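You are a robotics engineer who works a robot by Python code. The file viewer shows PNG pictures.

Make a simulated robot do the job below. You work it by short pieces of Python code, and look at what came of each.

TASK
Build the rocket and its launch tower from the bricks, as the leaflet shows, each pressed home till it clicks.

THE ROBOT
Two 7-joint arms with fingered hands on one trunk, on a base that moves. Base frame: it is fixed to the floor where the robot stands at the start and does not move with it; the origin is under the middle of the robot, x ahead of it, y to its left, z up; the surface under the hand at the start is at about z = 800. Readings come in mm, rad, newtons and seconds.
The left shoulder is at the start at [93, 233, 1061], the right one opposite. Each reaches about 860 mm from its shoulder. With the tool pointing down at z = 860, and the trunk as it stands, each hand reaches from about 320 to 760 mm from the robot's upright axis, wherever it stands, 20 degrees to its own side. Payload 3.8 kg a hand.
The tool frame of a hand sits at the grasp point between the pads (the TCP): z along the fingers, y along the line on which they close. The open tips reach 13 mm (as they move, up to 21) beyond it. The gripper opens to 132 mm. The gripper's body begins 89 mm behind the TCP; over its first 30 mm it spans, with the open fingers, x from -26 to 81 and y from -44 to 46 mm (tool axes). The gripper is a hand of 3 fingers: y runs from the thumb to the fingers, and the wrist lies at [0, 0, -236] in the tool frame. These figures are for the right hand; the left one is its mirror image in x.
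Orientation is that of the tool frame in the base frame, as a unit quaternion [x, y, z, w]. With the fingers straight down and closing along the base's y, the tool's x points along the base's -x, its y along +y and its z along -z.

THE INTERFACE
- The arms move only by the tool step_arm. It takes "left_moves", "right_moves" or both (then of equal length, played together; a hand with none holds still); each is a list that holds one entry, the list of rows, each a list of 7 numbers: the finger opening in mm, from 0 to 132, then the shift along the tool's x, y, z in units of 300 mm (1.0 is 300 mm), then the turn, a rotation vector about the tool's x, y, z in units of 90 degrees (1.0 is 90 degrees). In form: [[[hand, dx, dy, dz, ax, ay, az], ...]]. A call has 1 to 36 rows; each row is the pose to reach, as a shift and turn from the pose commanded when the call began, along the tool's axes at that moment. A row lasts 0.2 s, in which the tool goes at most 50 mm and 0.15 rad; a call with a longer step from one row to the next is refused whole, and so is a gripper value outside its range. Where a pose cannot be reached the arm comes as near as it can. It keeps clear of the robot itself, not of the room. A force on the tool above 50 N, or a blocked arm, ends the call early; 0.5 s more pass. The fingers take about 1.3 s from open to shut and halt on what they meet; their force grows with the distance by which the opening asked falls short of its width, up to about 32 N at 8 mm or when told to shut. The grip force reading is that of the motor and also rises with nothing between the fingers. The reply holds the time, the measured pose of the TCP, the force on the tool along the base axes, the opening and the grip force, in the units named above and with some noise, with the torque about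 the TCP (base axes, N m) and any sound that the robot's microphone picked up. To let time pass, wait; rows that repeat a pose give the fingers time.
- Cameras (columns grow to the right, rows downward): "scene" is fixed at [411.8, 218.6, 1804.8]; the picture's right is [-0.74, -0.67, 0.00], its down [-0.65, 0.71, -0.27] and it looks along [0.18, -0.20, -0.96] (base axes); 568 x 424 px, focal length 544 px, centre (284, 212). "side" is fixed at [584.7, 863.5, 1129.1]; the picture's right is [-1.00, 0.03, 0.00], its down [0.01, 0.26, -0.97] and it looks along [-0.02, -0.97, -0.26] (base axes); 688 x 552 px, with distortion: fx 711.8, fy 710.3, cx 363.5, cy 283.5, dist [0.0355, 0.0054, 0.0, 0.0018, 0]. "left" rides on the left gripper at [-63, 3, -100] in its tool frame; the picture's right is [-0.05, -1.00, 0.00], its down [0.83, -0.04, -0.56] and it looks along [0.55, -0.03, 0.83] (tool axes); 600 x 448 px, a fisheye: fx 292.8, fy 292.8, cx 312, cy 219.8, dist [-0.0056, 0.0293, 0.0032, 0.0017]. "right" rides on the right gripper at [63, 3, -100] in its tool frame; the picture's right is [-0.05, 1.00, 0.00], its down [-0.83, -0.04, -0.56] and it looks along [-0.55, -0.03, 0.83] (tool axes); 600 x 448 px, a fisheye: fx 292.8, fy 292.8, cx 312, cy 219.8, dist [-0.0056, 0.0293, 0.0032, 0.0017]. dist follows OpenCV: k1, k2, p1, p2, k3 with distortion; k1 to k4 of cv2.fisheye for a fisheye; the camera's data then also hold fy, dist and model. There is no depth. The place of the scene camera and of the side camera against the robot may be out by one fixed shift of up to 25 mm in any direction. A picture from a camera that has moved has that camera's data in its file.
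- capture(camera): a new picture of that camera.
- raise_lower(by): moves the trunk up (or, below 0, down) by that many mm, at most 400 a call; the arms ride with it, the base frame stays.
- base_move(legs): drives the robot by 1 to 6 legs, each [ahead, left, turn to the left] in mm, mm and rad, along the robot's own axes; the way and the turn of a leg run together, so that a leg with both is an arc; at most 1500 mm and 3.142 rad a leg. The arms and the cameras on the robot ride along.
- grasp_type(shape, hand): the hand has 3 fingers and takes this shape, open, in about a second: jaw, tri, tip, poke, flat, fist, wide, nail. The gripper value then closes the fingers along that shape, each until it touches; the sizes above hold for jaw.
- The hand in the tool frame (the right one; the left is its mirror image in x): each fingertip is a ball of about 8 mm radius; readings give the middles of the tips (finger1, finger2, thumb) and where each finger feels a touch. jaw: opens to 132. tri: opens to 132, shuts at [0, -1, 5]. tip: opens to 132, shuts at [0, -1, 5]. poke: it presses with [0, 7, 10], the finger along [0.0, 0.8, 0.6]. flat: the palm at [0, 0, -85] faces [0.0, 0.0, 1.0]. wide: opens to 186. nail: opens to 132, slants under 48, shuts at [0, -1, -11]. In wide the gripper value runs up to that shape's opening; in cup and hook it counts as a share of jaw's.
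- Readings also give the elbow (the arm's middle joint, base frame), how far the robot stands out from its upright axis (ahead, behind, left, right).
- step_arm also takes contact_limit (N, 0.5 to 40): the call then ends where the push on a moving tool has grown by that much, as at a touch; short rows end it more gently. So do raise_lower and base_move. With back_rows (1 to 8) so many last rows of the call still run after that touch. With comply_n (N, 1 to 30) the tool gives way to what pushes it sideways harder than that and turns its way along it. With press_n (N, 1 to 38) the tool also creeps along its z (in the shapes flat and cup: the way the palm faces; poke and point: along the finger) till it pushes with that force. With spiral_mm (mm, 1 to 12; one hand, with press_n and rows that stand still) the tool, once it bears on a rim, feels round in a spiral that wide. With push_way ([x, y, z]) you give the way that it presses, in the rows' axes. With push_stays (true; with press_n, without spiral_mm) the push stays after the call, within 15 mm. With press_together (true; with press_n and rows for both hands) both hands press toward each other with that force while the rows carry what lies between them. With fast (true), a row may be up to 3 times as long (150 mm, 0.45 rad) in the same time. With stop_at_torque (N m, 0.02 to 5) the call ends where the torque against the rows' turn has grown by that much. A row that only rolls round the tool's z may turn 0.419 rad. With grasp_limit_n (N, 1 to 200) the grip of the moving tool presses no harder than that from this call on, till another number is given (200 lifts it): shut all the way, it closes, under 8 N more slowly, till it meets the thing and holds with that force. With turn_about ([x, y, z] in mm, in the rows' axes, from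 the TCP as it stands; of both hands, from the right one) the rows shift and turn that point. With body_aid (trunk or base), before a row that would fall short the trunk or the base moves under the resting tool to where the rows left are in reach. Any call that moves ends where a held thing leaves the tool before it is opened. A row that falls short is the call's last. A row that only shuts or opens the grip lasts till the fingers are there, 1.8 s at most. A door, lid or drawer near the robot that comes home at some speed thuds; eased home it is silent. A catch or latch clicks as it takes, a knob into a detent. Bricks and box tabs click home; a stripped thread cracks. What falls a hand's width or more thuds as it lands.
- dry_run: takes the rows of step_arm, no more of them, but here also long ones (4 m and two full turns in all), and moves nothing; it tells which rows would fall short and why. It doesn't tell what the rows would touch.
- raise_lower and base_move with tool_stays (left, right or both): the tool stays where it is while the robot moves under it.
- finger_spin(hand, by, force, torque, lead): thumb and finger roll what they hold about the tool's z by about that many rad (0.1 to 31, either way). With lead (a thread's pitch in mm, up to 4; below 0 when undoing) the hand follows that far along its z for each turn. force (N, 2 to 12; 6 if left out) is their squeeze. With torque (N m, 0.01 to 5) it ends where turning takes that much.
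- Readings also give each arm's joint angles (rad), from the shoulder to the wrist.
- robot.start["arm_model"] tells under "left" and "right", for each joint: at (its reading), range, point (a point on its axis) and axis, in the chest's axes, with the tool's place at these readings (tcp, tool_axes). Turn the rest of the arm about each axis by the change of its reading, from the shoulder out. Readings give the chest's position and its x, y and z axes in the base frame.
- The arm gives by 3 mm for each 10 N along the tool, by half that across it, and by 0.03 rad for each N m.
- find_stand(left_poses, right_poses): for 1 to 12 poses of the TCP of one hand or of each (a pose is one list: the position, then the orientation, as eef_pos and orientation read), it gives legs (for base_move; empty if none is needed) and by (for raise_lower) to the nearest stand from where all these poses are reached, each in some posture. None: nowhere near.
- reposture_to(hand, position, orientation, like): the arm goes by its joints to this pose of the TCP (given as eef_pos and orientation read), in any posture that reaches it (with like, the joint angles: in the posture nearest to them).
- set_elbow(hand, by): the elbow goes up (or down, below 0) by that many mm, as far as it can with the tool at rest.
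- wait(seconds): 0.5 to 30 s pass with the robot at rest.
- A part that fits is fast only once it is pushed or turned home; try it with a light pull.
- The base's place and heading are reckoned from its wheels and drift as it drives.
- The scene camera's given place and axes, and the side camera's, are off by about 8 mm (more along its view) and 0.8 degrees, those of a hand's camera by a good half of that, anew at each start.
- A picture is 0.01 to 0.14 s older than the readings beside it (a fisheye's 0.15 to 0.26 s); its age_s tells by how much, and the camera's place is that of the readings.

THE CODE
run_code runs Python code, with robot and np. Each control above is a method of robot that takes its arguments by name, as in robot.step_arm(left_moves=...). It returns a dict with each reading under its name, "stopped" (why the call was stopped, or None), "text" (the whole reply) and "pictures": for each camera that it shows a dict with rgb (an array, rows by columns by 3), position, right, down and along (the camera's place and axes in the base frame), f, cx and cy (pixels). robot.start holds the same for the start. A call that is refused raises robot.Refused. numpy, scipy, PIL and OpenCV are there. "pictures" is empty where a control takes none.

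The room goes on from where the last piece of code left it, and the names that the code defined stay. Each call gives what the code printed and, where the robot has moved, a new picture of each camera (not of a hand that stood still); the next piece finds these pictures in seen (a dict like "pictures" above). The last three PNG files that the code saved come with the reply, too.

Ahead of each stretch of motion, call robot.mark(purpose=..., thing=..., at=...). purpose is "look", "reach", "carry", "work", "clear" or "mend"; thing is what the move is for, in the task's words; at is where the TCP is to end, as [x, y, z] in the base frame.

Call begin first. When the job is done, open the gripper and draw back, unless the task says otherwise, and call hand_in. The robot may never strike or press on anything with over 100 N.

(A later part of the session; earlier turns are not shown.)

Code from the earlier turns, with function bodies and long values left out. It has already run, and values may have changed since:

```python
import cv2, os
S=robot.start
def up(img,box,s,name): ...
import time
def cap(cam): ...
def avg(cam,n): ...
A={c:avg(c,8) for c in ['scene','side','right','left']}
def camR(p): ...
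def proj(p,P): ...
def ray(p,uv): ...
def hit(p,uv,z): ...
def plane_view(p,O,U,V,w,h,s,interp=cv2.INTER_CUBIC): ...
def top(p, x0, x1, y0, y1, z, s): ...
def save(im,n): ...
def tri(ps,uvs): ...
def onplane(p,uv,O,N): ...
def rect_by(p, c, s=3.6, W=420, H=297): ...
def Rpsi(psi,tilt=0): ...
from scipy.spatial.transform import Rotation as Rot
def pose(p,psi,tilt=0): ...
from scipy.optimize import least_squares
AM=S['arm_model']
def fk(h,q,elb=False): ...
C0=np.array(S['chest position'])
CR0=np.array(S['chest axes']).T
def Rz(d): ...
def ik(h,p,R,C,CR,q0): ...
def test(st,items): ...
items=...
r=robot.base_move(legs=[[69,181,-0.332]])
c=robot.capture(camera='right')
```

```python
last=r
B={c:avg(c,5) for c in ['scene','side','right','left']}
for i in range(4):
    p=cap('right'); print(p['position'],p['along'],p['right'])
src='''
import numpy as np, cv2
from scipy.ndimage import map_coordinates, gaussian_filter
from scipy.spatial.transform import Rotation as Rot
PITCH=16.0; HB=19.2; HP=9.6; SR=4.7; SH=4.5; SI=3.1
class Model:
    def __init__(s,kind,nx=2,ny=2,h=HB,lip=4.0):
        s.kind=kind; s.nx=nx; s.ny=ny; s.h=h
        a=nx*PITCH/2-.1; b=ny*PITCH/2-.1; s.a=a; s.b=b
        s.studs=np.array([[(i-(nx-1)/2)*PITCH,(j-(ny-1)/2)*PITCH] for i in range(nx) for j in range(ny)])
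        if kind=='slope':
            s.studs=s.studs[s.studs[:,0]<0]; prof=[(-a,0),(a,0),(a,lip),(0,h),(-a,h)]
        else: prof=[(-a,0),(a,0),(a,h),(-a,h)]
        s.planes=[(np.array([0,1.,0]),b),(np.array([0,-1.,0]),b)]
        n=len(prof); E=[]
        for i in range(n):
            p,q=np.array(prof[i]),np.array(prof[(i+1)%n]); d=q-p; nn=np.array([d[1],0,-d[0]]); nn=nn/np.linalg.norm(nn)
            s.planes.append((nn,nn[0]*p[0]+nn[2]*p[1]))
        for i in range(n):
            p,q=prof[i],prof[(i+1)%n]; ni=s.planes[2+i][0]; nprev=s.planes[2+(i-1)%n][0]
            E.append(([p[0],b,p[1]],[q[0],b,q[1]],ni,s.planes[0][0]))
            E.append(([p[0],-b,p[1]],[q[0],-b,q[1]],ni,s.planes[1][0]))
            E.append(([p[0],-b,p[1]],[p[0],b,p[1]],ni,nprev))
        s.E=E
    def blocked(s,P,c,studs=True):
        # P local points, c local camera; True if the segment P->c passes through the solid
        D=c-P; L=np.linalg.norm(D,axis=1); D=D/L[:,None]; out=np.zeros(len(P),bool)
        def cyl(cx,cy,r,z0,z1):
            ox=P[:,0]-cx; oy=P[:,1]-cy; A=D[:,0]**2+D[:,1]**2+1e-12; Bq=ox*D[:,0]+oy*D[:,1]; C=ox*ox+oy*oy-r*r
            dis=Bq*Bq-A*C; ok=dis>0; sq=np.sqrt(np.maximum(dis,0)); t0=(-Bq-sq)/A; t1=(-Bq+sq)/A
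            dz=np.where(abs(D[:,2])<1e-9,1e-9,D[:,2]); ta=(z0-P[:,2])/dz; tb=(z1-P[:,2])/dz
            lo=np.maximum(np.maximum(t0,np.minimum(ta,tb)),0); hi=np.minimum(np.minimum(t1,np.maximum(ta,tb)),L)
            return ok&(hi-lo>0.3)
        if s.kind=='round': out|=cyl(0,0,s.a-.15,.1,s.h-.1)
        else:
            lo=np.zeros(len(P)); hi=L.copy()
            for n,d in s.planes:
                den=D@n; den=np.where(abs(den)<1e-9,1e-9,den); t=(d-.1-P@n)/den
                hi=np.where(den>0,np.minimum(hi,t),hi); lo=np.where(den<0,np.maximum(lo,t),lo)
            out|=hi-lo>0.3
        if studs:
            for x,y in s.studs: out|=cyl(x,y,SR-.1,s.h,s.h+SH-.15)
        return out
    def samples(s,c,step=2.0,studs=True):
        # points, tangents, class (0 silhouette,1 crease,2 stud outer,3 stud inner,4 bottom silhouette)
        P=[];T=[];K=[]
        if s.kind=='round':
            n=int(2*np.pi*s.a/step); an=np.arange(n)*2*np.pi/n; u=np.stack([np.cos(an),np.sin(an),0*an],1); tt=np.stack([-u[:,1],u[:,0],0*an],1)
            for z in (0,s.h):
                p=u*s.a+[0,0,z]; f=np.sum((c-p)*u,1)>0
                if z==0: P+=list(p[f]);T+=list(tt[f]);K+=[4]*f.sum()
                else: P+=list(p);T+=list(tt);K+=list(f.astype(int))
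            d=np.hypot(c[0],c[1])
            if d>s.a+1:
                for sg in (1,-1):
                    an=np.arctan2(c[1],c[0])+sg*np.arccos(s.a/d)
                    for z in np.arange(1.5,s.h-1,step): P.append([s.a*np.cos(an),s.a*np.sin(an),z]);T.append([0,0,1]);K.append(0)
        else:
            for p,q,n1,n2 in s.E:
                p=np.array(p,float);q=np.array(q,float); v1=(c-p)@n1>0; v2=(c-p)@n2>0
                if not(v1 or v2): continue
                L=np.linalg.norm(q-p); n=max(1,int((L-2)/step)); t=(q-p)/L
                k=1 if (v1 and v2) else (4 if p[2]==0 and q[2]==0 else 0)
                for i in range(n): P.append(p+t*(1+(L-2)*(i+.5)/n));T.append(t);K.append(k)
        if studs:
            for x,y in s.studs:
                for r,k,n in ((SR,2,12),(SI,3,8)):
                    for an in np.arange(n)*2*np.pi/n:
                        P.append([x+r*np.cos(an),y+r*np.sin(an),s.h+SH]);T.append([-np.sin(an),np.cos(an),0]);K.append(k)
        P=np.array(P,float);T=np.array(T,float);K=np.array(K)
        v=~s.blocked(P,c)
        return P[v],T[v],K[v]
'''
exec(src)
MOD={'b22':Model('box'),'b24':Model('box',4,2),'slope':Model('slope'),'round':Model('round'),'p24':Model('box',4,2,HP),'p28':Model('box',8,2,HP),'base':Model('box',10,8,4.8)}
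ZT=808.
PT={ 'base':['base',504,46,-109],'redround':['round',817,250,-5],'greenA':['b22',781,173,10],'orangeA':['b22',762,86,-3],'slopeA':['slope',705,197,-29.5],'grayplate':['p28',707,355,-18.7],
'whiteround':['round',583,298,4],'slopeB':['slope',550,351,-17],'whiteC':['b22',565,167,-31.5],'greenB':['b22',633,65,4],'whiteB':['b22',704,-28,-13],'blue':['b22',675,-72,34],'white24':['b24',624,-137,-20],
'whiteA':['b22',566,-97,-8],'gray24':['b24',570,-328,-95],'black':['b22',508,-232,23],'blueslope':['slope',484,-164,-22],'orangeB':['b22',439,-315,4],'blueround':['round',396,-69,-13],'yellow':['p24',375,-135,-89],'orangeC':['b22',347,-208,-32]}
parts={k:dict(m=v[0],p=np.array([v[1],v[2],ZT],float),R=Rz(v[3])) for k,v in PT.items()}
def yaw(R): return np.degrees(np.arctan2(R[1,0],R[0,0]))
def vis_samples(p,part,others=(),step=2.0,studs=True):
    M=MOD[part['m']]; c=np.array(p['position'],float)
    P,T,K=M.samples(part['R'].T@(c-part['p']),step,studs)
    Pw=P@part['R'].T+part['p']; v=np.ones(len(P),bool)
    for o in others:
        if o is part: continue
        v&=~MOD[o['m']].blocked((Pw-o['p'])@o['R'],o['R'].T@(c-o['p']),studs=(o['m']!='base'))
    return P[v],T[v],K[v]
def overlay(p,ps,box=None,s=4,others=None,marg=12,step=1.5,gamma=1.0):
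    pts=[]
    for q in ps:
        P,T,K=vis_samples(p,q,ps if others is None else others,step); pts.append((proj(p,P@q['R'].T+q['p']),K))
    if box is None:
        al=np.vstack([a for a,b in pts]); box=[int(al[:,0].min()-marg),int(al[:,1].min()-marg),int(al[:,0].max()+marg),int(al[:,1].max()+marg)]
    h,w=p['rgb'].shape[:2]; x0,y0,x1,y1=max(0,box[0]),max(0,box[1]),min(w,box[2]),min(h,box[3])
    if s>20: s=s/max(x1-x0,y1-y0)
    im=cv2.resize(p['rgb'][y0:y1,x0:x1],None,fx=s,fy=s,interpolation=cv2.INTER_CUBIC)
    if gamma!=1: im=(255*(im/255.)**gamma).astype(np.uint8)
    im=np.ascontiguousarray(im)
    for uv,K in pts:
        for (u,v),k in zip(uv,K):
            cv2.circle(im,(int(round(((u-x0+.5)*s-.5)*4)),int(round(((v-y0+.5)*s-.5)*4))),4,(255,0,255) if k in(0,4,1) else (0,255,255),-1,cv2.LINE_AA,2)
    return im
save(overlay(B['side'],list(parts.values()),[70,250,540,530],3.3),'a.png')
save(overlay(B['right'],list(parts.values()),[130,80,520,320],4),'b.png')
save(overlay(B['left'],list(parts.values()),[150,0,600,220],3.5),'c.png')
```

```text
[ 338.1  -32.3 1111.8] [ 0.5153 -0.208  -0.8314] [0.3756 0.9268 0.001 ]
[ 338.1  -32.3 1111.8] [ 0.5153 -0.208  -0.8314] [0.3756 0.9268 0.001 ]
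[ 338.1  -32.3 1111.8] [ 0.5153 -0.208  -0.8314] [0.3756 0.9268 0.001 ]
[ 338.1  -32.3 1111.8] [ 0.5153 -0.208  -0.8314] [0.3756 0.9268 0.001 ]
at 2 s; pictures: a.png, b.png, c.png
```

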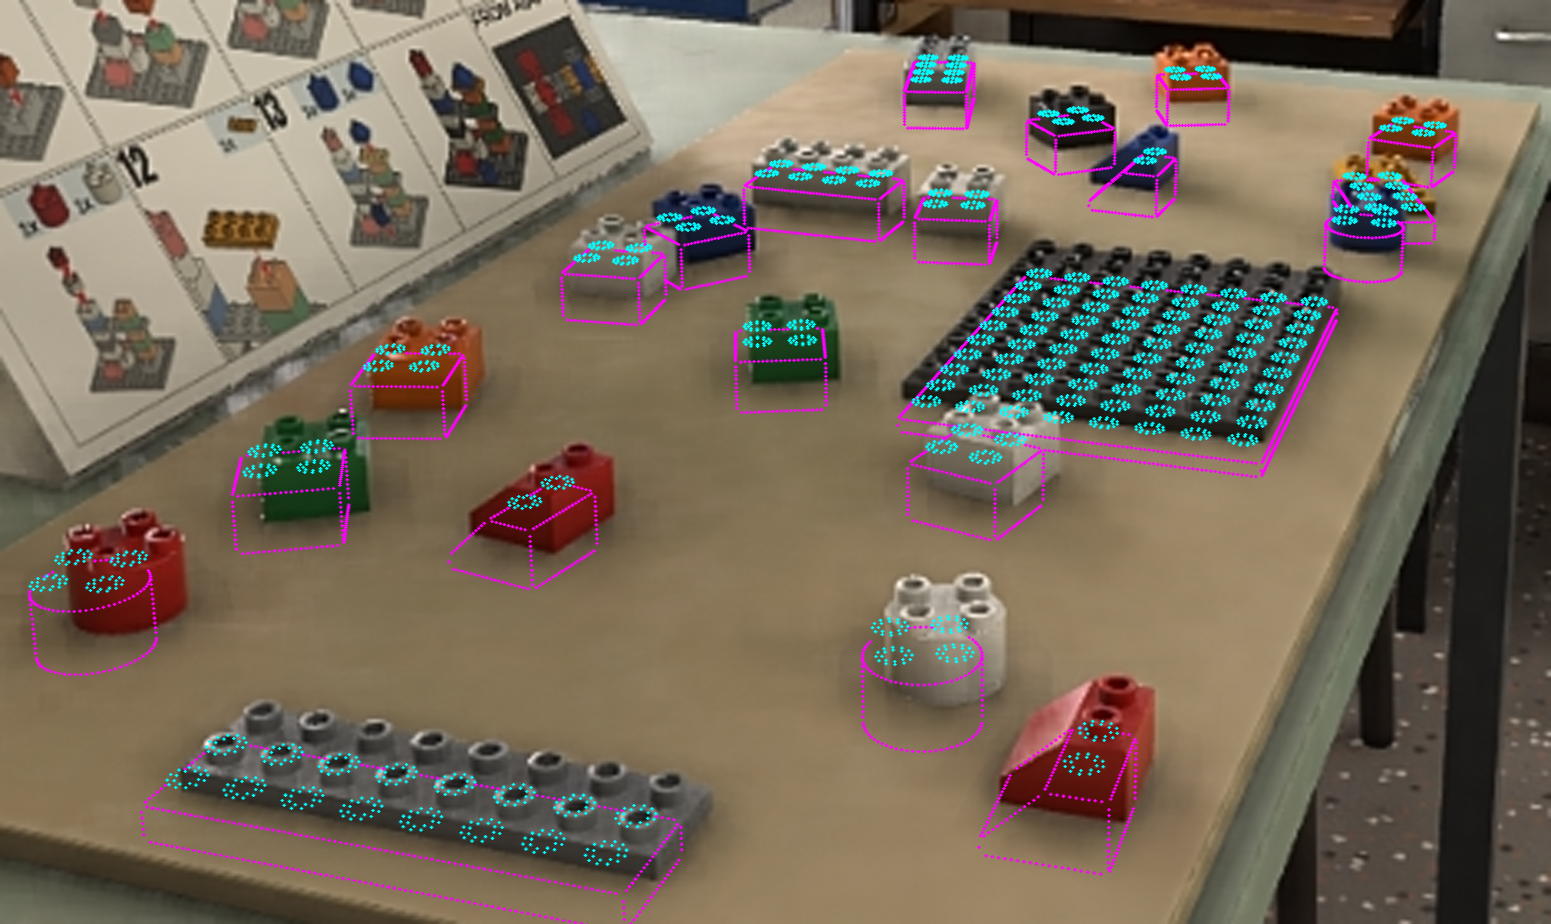

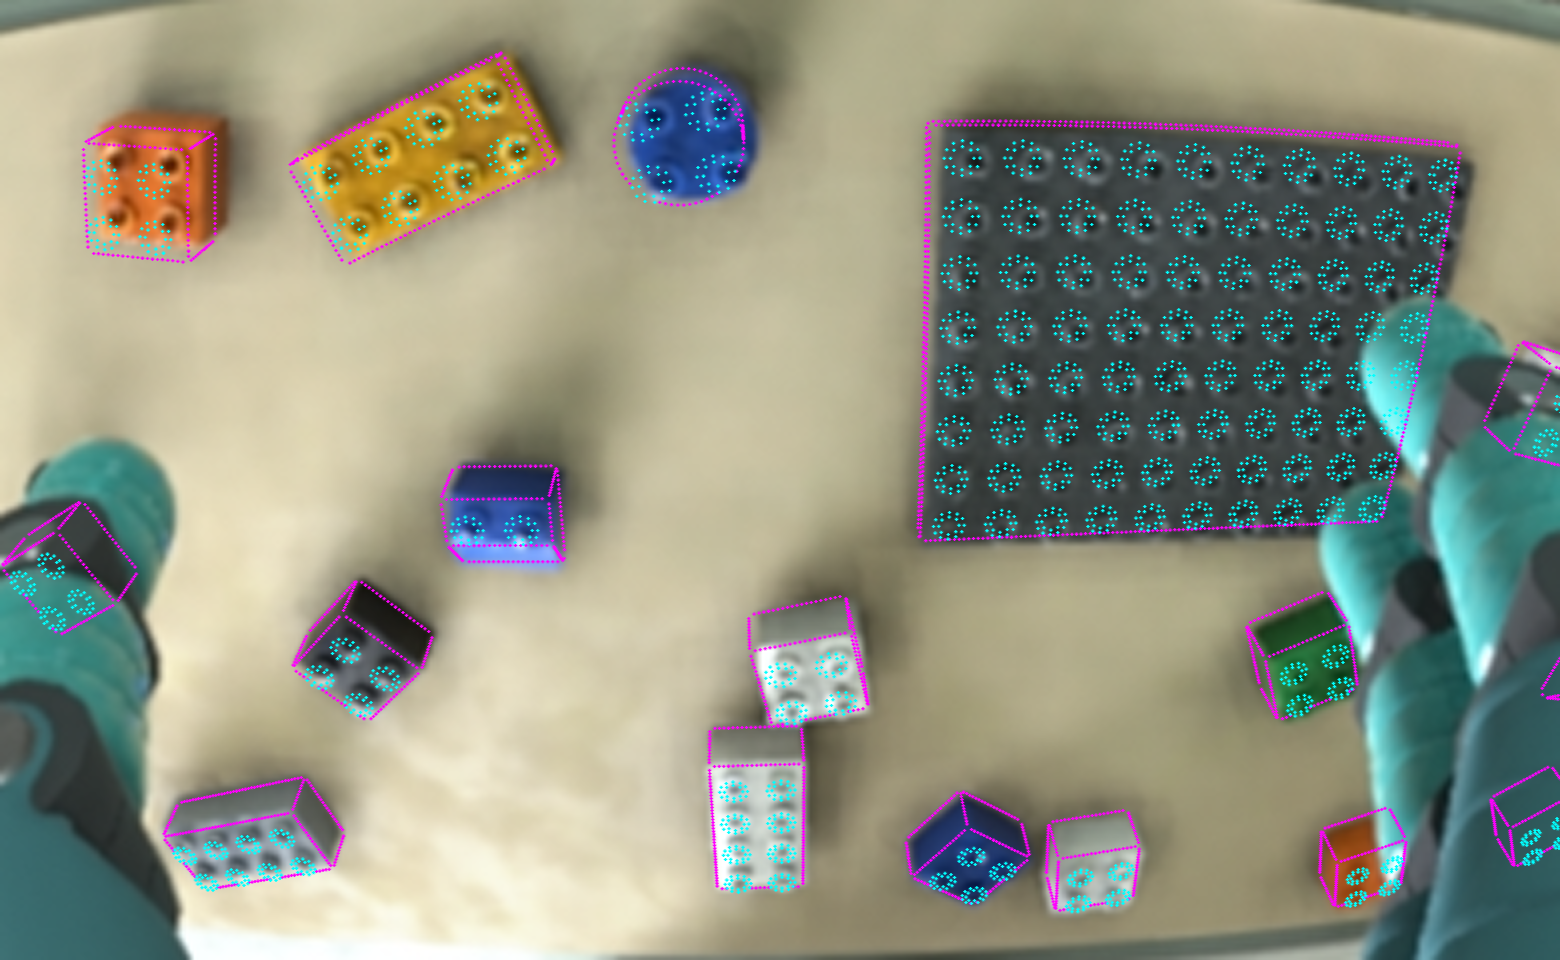

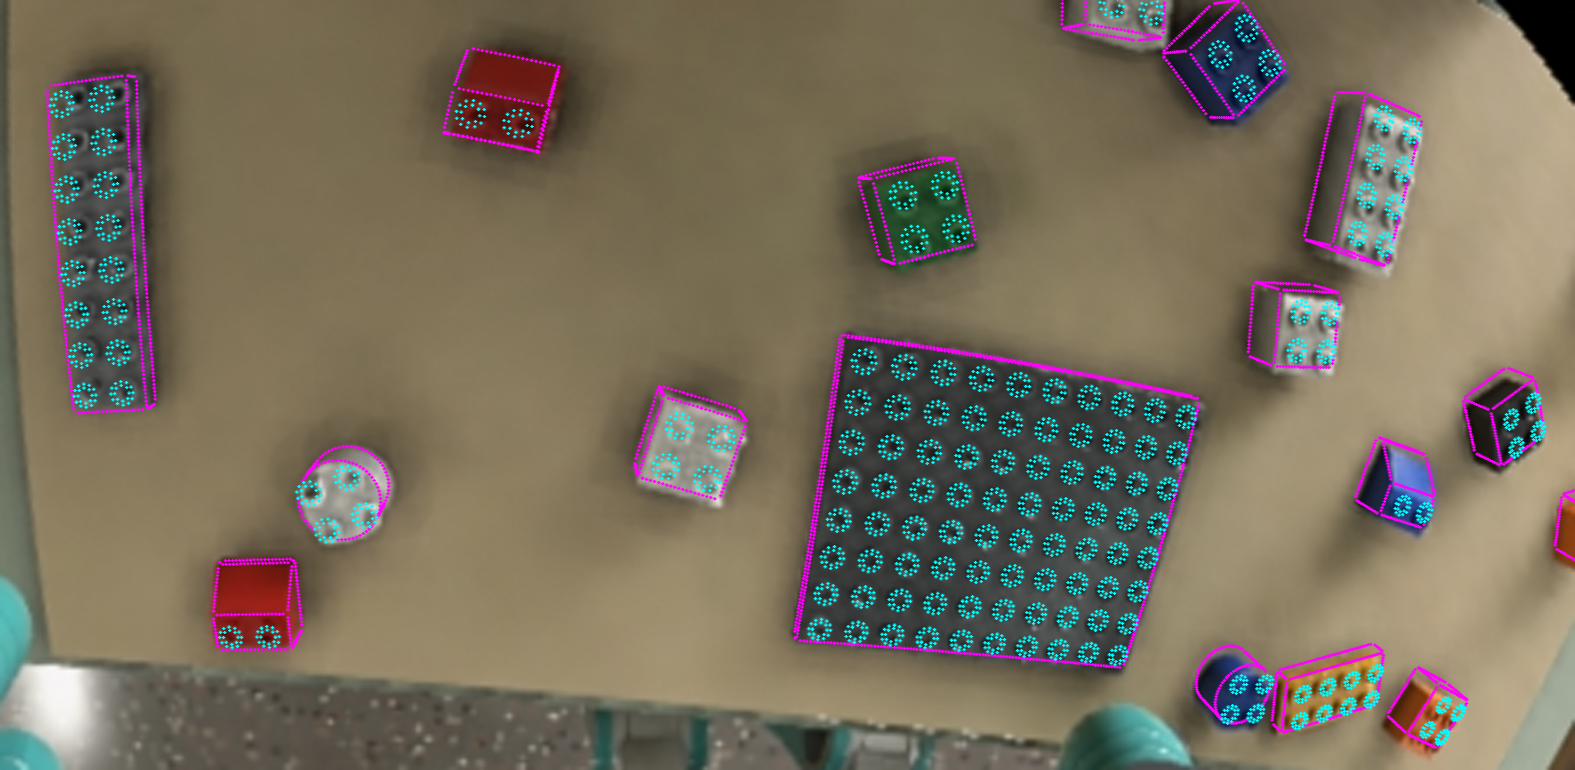

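```python
src2='''
def fingermask(p,dil=5):
    if p.get('model')!='fisheye': return None
    if 'mask' in p: return p['mask']
    hsv=cv2.cvtColor(cv2.GaussianBlur(p['rgb'],(0,0),1),cv2.COLOR_RGB2HSV)
    m=((hsv[...,0]>=78)&(hsv[...,0]<=101)&(hsv[...,1]>75)&(hsv[...,2]>45)).astype(np.uint8)
    m=cv2.morphologyEx(m,cv2.MORPH_OPEN,np.ones((5,5),np.uint8))
    m=cv2.morphologyEx(m,cv2.MORPH_CLOSE,cv2.getStructuringElement(cv2.MORPH_ELLIPSE,(21,71)))
    m=cv2.dilate(m,cv2.getStructuringElement(cv2.MORPH_ELLIPSE,(2*dil+1,2*dil+1)))
    p['mask']=m; return m
def measure(p,part,others=(),rng=3.0,studs=True,step=2.0,classes=None):
    P,T,K=vis_samples(p,part,others,step,studs)
    if classes is not None:
        k=np.isin(K,classes); P,T,K=P[k],T[k],K[k]
    if len(P)==0: return None
    Pw=P@part['R'].T+part['p']; uv=proj(p,Pw); t=proj(p,Pw+0.2*T@part['R'].T)-uv
    tl=np.linalg.norm(t,axis=1); t/=tl[:,None]+1e-9; n=np.stack([-t[:,1],t[:,0]],1)
    if 'f32' not in p: p['f32']=np.sqrt((p['rgbf'] if 'rgbf' in p else p['rgb']).astype(np.float32)/255)*255
    img=p['f32']; h,w=img.shape[:2]
    ok=(uv[:,0]>6)&(uv[:,0]<w-7)&(uv[:,1]>6)&(uv[:,1]<h-7)
    m=fingermask(p)
    if m is not None:
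        ok&=m[np.clip(uv[:,1].round().astype(int),0,h-1),np.clip(uv[:,0].round().astype(int),0,w-1)]==0
        ok&=np.hypot(uv[:,0]-p['cx'],uv[:,1]-p['cy'])<315
    if ok.sum()<4: return None
    P,K,uv,t,n,tl=P[ok],K[ok],uv[ok],t[ok],n[ok],tl[ok]
    d=np.arange(-rng-1.5,rng+1.51,.25); prof=0
    for o in (-.8,0,.8):
        q=(uv[:,None]+d[None,:,None]*n[:,None]+o*t[:,None]).astype(np.float32)
        prof=prof+cv2.remap(img,q[...,0],q[...,1],cv2.INTER_CUBIC)/3
    g=np.linalg.norm(prof[:,4:]-prof[:,:-4],axis=2); d=d[2:-2]
    g=gaussian_filter(g,(0,1.2))
    pk=np.zeros_like(g,bool); pk[:,1:-1]=(g[:,1:-1]>=g[:,:-2])&(g[:,1:-1]>g[:,2:]); pk&=abs(d)<=rng
    sc=np.where(pk,g*np.exp(-.5*(d/(rng*.7))**2),0); i=sc.argmax(1); ar=np.arange(len(i)); gm=np.where(sc[ar,i]>0,g[ar,i],0)
    i=np.clip(i,1,len(d)-2); a,b,c=g[ar,i-1],g[ar,i],g[ar,i+1]; off=d[i]+.25*np.clip(.5*(a-c)/(a-2*b+c-1e-9),-1,1)
    wt=np.clip((gm-4)/14,0,1)*np.array([1,.8,.5,.5,.7])[K]; k=wt>0.02
    if k.sum()<4: return None
    return dict(P=P[k],K=K[k],uv=(uv+off[:,None]*n)[k],n=n[k],w=wt[k],off=off[k])
def corr(p,x):
    # x: shift (camera axes, mm) and turn (camera axes, rad)
    q=dict(p); R=camR(p).T; u,_,vt=np.linalg.svd(R); R=u@vt
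    q['position']=np.array(p['position'])+R@x[:3]; R2=R@Rot.from_rotvec(x[3:6]).as_matrix()
    q['right'],q['down'],q['along']=R2.T; return q
def prep(p):
    if 'f32' not in p: p['f32']=np.sqrt((p['rgbf'] if 'rgbf' in p else p['rgb']).astype(np.float32)/255)*255
    fingermask(p); return p
def gn(blocks,X,prior,iters=3,hub=0.5):
    # X: dict name->array ; blocks: list of (fun(X)->res, [names], weights)
    names=list(X); o={};n=0
    for k in names: o[k]=n; n+=len(X[k])
    for it in range(iters):
        Hs=np.zeros((n,n)); g=np.zeros(n)
        for f,ns,w in blocks:
            r=f(X); cols=[];idx=[]
            for k in ns:
                for j in range(len(X[k])):
                    X[k][j]+=1e-5; cols.append((f(X)-r)/1e-5); X[k][j]-=1e-5; idx.append(o[k]+j)
            J=np.array(cols).T; ww=w/(1+(r/hub)**2)
            Hs[np.ix_(idx,idx)]+=J.T@(J*ww[:,None]); g[idx]+=J.T@(r*ww)
        for k,(mu,sg) in prior.items():
            if k not in X: continue
            i=o[k]+np.arange(len(X[k])); Hs[i,i]+=1/np.array(sg,float)**2; g[i]+=(X[k]-mu)/np.array(sg,float)**2
        dx=-np.linalg.solve(Hs+1e-6*np.eye(n),g)
        for k in names: X[k]+=dx[o[k]:o[k]+len(X[k])]
    C=np.linalg.inv(Hs+1e-6*np.eye(n)); return {k:np.sqrt(np.diag(C))[o[k]:o[k]+len(X[k])] for k in names}
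'''
exec(src2)
for D_ in (A,B):
    for c in D_: prep(D_[c])
# side camera: rough start from stud tops
pairs=[('redround',(0,0),(124,535)),('greenA',(0,0),(315,428)),('orangeA',(0,0),(428,335)),('greenB',(0,0),(792,307)),('whiteround',(0,0),(946,597)),('whiteC',(0,0),(993,417)),('orangeC',(0,0),(1415,107)),('gray24',(0,0),(941,47)),('black',(0,0),(1072,97)),('white24',(0,0),(832,154))]
Pw=np.array([parts[k]['p']+[0,0,23.5] for k,_,_ in pairs]); uv=np.array([[70+u/3.3-.5,250+v/3.3-.5] for _,_,(u,v) in pairs])
rs=least_squares(lambda x:np.r_[(proj(corr(B['side'],x),Pw)-uv).ravel(),x[:3]/15,x[3:]/.02],np.zeros(6)); print(rs.x,np.round(rs.fun[:20],1))
views={'A_scene':(A['scene'],[k for k in parts if k not in('whiteC','orangeC','yellow','base')]),'B_scene':(B['scene'],['base','whiteC']),'B_side':(B['side'],list(parts)),
 'A_right':(A['right'],['base','orangeC','yellow','blueround','blueslope','black','whiteA','white24','blue','whiteB','greenB','orangeA']),
 'B_right':(B['right'],['base','orangeC','yellow','blueround','blueslope','black','whiteA','white24','blue','whiteB','gray24']),
 'A_left':(A['left'],['base','orangeC','yellow','blueround','blueslope','black','whiteA','white24','whiteC','whiteround','slopeB']),
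 'B_left':(B['left'],['base','yellow','blueround','blueslope','black','whiteA','white24','whiteC','whiteround','slopeB','slopeA','grayplate','greenB','blue'])}
X={k:np.array([q['p'][0],q['p'][1],yaw(q['R'])]) for k,q in parts.items()}
X.update({'zt':np.array([ZT]),'hb':np.array([19.2]),'hp':np.array([7.]),'hbase':np.array([4.8]),'sh':np.array([4.0]),'sc':np.array([1.0])})
for c in ('scene','side','right','left'): X['cam_'+c]=np.zeros(6)
X['cam_side']=rs.x.copy(); X['drift']=np.zeros(3)
prior={k:(X[k].copy(),[10,10,10]) for k in parts}
prior.update({'zt':(808,[15]),'hb':(19.2,[1]),'hp':(7,[3]),'hbase':(5,[3]),'sh':(4,[1]),'drift':(np.zeros(3),[5,5,.5]),'sc':(1.0,[1e-4])})
for c in ('scene','side'): prior['cam_'+c]=(np.zeros(6),[15]*3+[.015]*3)
for c in ('right','left'): prior['cam_'+c]=(np.zeros(6),[3]*3+[.006]*3)
HK={'b22':'hb','b24':'hb','slope':'hb','round':'hb','p24':'hp','p28':'hp','base':'hbase'}
def vcam(v,X):
    p=corr(views[v][0],X['cam_'+v[2:]])
    if v in('A_right','A_left'):
        R=Rz(X['drift'][2]); p['position']=R@p['position']+np.r_[X['drift'][:2],0]
        for a in('right','down','along'): p[a]=R@p[a]
    return p
def sync():
    global SH
    SH=X['sh'][0]
    for m,(kind,nx,ny) in {'b22':('box',2,2),'b24':('box',4,2),'slope':('slope',2,2),'round':('round',2,2),'p24':('box',4,2),'p28':('box',8,2),'base':('box',10,8)}.items(): MOD[m]=Model(kind,nx,ny,X[HK[m]][0])
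    for k,q in parts.items(): q['p']=np.array([X[k][0],X[k][1],X['zt'][0]]); q['R']=Rz(X[k][2])
def mkblock(v,k,m):
    hk=HK[parts[k]['m']]; h0=X[hk][0]; st=np.isin(m['K'],(2,3)); fr=np.where(st,1,m['P'][:,2]/h0)
    def f(X):
        P=m['P'].copy(); P[:,2]=fr*X[hk][0]+st*X['sh'][0]
        return np.sum((proj(vcam(v,X),P@Rz(X[k][2]).T+[X[k][0],X[k][1],X['zt'][0]])-m['uv'])*m['n'],1)
    return (f,[k,hk,'sh','zt','cam_'+v[2:]]+(['drift'] if v in('A_right','A_left') else []),m['w']*.3)
t=time.time()
for rng in (5,5,4,3,2.5,2,1.5):
    sync(); blocks=[]
    for v,(p0,ks) in views.items():
        p=vcam(v,X)
        for k in ks:
            near=[o for o in parts.values() if np.linalg.norm(o['p']-parts[k]['p'])<130]
            m=measure(p,parts[k],near,rng,studs=(rng<=2 and 'scene' not in v and k!='base'),step=3,classes=[0,4] if rng>3 else None)
            if m: blocks.append(mkblock(v,k,m))
    sd=gn(blocks,X,prior,2,hub=rng/3)
    print(rng,time.time()-t,np.median(abs(np.concatenate([b[0](X) for b in blocks]))))
sync()
for k in X: print(k,np.round(X[k],4 if 'cam' in k else 2),np.round(sd[k],3))
save(overlay(vcam('B_side',X),list(parts.values()),[70,250,540,530],3.3),'a.png')
save(overlay(vcam('B_right',X),list(parts.values()),[130,80,520,320],4),'b.png')
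save(overlay(vcam('B_left',X),list(parts.values()),[150,0,600,220],3.5),'c.png')
```

```text
[-1.08601514e+01  6.48313470e+00 -1.17547376e+01 -2.57334632e-03
  7.70394441e-03  1.60466189e-03] [-0.1  0.5  0.   0.2 -0.2 -1.   0.6  0.  -0.   1.  -0.3 -1.4 -0.8 -0.1
  0.5  1.2  0.5 -0.1 -0.1 -0.4]
5 1.7015531063079834 0.5029716645944997
5 3.9361064434051514 0.42395193225562494
4 7.008483409881592 0.3844308457718755
3 11.529056787490845 0.38366921347533245
2.5 15.697808980941772 0.3538147301582184
2 17.787617921829224 0.43468897468803747
1.5 19.699634313583374 0.388942613571598
base [ 505.58   45.91 -110.24] [1.528 1.539 0.235]
redround [816.3  245.86  -3.06] [1.764 1.888 4.187]
greenA [779.48 171.71  10.72] [1.655 1.812 1.459]
orangeA [760.64  85.03  -2.85] [1.611 1.771 1.607]
slopeA [705.77 194.7  -29.19] [1.633 1.658 1.235]
grayplate [708.04 352.14 -20.1 ] [1.852 1.697 0.336]
whiteround [583.93 295.69   3.4 ] [1.744 1.592 2.038]
slopeB [552.91 349.22 -18.54] [1.838 1.619 0.989]
whiteC [564.69 166.9  -31.47] [1.585 1.547 1.006]
greenB [632.7   64.88   4.22] [1.544 1.591 1.206]
whiteB [704.13 -29.5  -18.64] [1.617 1.679 1.535]
blue [674.82 -72.43  31.88] [1.616 1.639 1.445]
white24 [ 622.2  -137.    -19.46] [1.664 1.598 0.6  ]
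whiteA [565.7 -97.  -13.1] [1.613 1.566 1.088]
gray24 [ 568.09 -327.73  -96.83] [2.017 1.781 0.89 ]
black [ 507.23 -231.35   21.7 ] [1.805 1.638 1.203]
blueslope [ 483.89 -164.92  -26.92] [1.702 1.599 1.15 ]
orangeB [ 437.35 -313.6     4.96] [2.018 1.966 2.08 ]
blueround [395.98 -67.45  -8.81] [1.6   1.621 1.964]
yellow [ 375.1  -135.35  -89.54] [1.673 1.656 0.544]
orangeC [ 345.05 -203.56  -32.35] [1.784 1.734 1.176]
zt [809.64] [2.163]
hb [18.64] [0.203]
hp [2.34] [0.266]
hbase [5.87] [0.311]
sh [3.97] [0.158]
sc [1.] [0.]
cam_scene [-6.1425e+00  4.0024e+00  2.4463e+00  4.8000e-03  6.5000e-03  3.6000e-03] [4.871e+00 5.957e+00 2.347e+00 6.000e-03 5.000e-03 3.000e-03]
cam_side [-1.37938e+01  7.30370e+00 -3.96470e+00 -2.20000e-03  1.19000e-02
  6.50000e-03] [3.213e+00 2.229e+00 2.071e+00 1.000e-03 3.000e-03 1.000e-03]
cam_right [-9.490e-02  3.671e-01 -8.560e-01 -3.000e-04 -2.600e-03 -6.100e-03] [1.69  1.847 1.961 0.002 0.003 0.003]
cam_left [-0.4348 -0.691  -0.089   0.0031  0.0043 -0.0034] [1.631 1.848 1.997 0.002 0.002 0.003]
drift [ 3.13  4.31 -0.47] [0.523 0.698 0.044]
at 2 s; pictures: a.png, b.png, c.png
```

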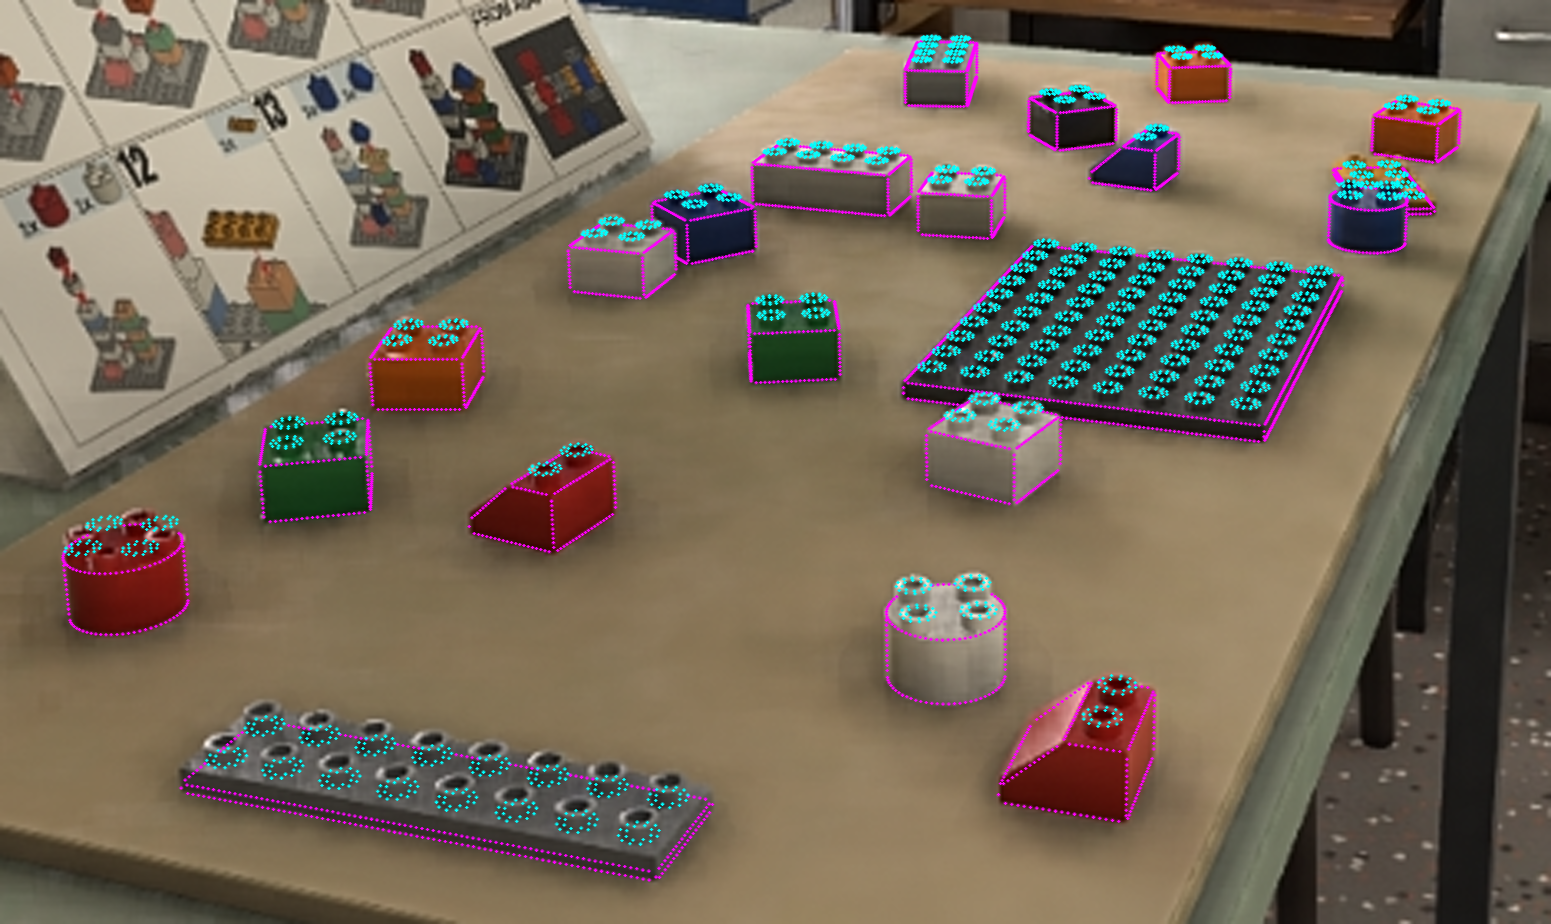

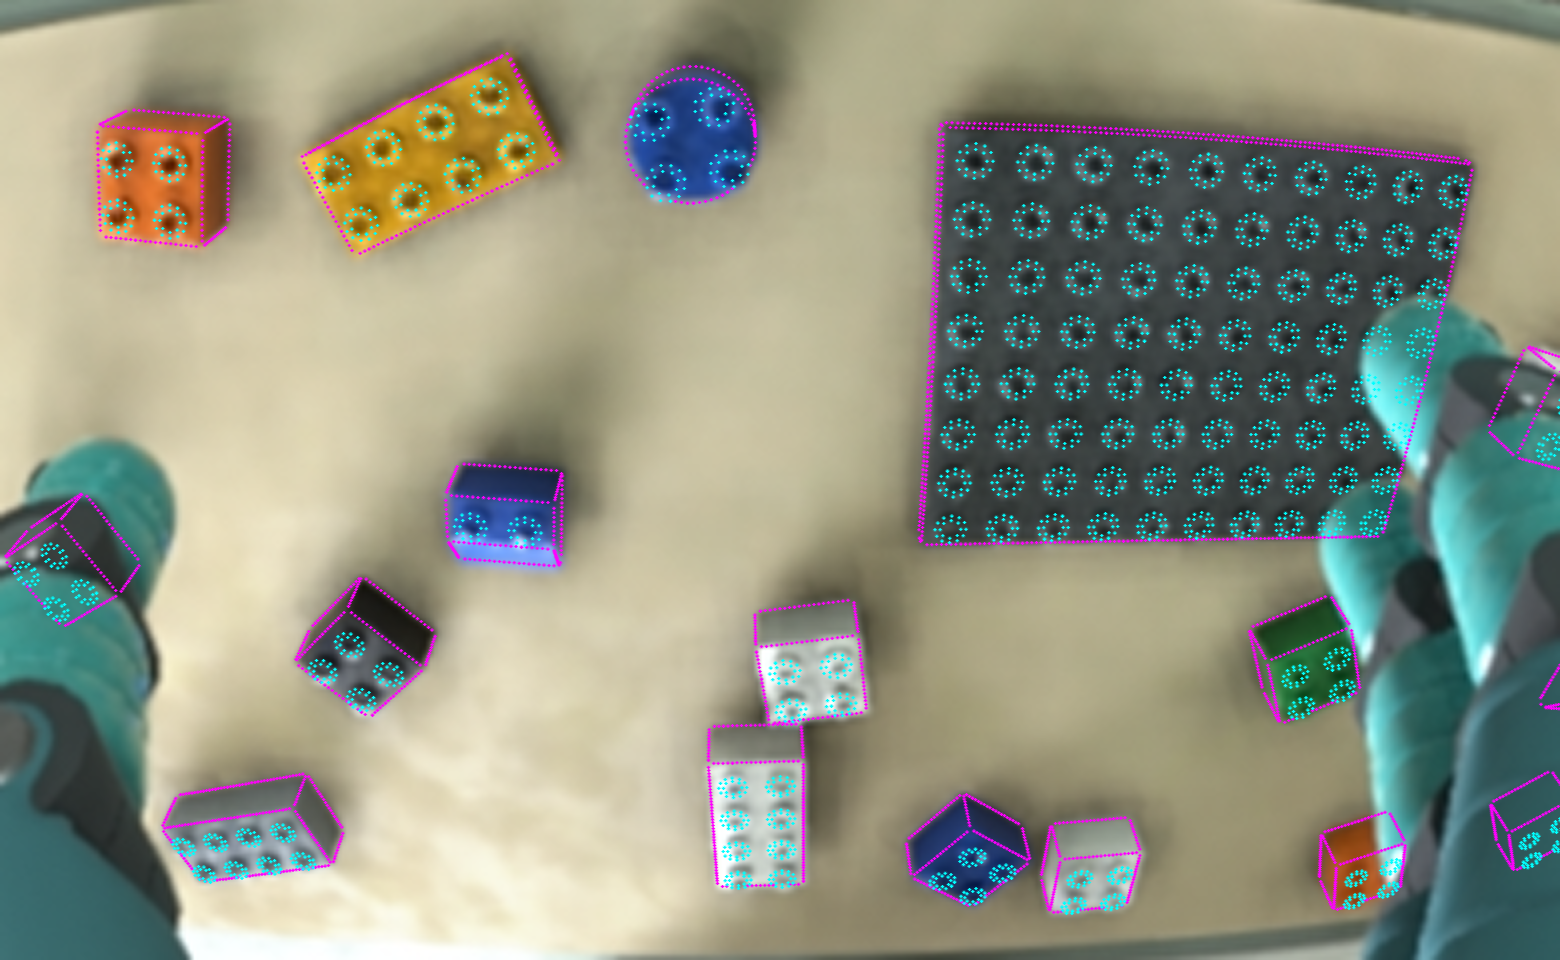

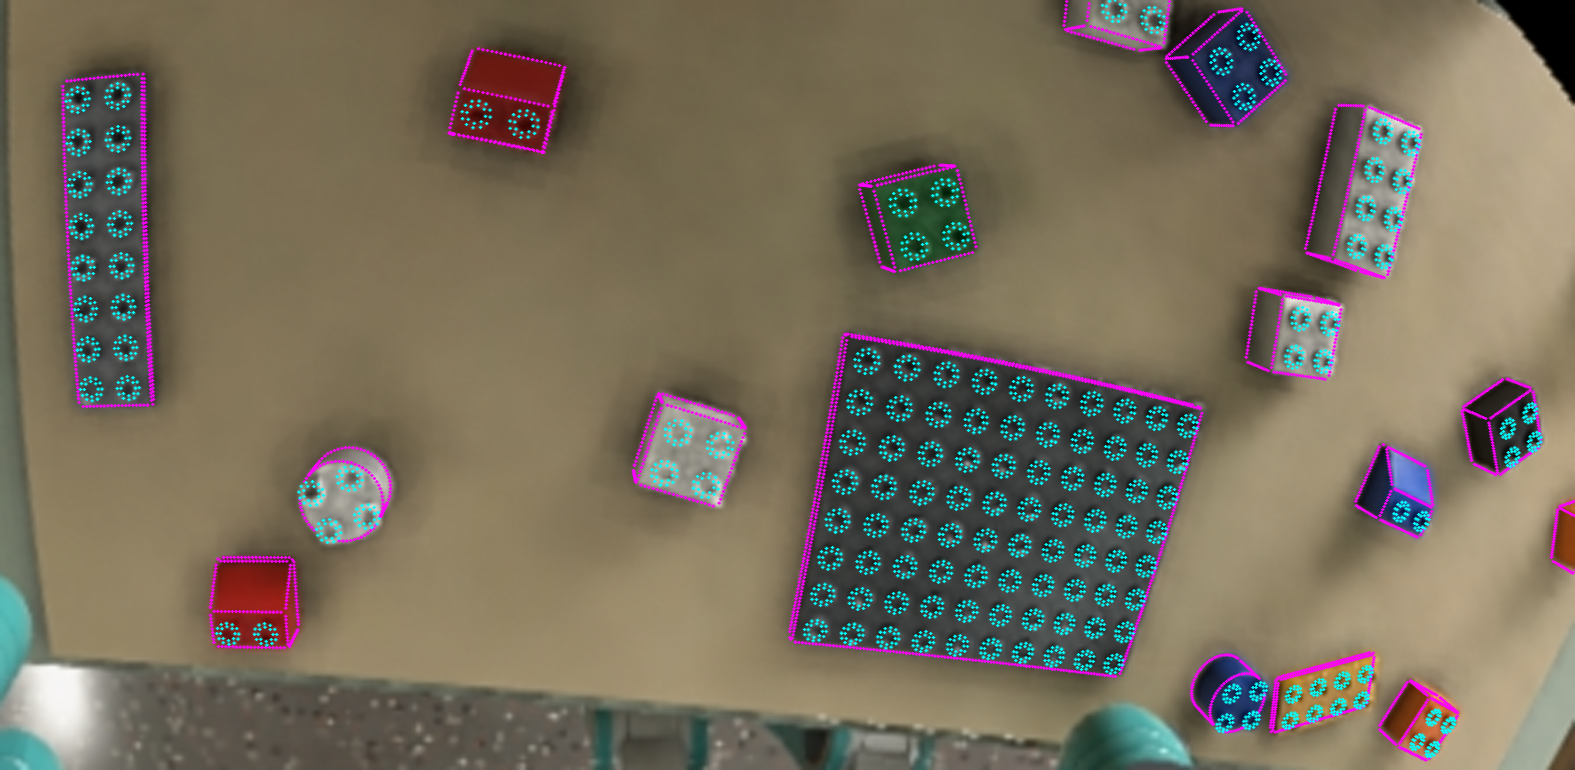

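```python
src2=src2.replace("p['f32']=np.sqrt((p['rgbf'] if 'rgbf' in p else p['rgb']).astype(np.float32)/255)*255","p['f32']=(p['rgbf'] if 'rgbf' in p else p['rgb']).astype(np.float32)")
exec(src2)
for D_ in (A,B):
    for c in D_: D_[c].pop('f32'); prep(D_[c])
X['hp'][0]=6.4;X['hbase'][0]=6.4;X['hb'][0]=19.2;X['redround'][2]=35; prior['redround']=(X['redround'].copy(),[10,10,20])
prior.update({'hb':(19.2,[.3]),'hp':(6.4,[.5]),'hbase':(6.4,[.5])})
for rng in (2,1.5,1.5,1.2):
    sync(); blocks=[]
    for v,(p0,ks) in views.items():
        p=vcam(v,X)
        for k in ks:
            near=[o for o in parts.values() if np.linalg.norm(o['p']-parts[k]['p'])<130]
            m=measure(p,parts[k],near,rng,studs=(k!='base' and ('scene' not in v or 'round' in k)),step=3)
            if m: blocks.append(mkblock(v,k,m))
    sd=gn(blocks,X,prior,2,hub=rng/3)
    print(rng,np.median(abs(np.concatenate([b[0](X) for b in blocks]))))
sync()
for k in X: print(k,np.round(X[k],4 if 'cam' in k else 2))
save(overlay(vcam('B_side',X),list(parts.values()),[70,350,300,530],6.5),'a.png')
up(B['side']['rgb'],(70,350,300,530),6.5,'b.png')
save(overlay(vcam('A_scene',X),list(parts.values()),[80,160,210,290],8),'c.png')
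```

```text
2 0.4156042043185625
1.5 0.36955215699463156
1.5 0.3669044085133383
1.2 0.32781931378664597
base [ 505.42   45.58 -110.21]
redround [815.82 245.67  37.97]
greenA [779.08 171.61  10.78]
orangeA [760.36  84.93  -3.19]
slopeA [705.47 194.48 -29.07]
grayplate [707.82 351.3  -20.13]
whiteround [583.75 295.51   2.92]
slopeB [552.64 349.06 -18.56]
whiteC [564.5  166.8  -31.49]
greenB [632.51  64.73   4.53]
whiteB [703.84 -29.52 -18.38]
blue [674.62 -72.56  32.45]
white24 [ 622.03 -137.09  -19.34]
whiteA [565.5  -97.13 -13.25]
gray24 [ 568.06 -327.94  -96.72]
black [ 507.15 -231.45   21.69]
blueslope [ 483.78 -164.96  -26.81]
orangeB [ 437.44 -313.94    5.12]
blueround [395.98 -67.59 -10.56]
yellow [ 375.   -135.21  -89.19]
orangeC [ 345.02 -203.72  -32.12]
zt [809.57]
hb [19.05]
hp [6.24]
hbase [6.39]
sh [4.13]
sc [1.]
cam_scene [-6.6304e+00  2.1922e+00  2.7147e+00  3.1000e-03  7.2000e-03  3.1000e-03]
cam_side [-1.37729e+01  7.29960e+00 -3.43580e+00 -1.90000e-03  1.21000e-02
  5.70000e-03]
cam_right [-1.202e-01  1.992e-01 -9.149e-01 -8.000e-04 -2.900e-03 -6.200e-03]
cam_left [-0.4633 -0.958  -0.2882  0.0019  0.0047 -0.003 ]
drift [ 3.22  4.03 -0.43]
at 2 s; pictures: a.png, b.png, c.png
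```

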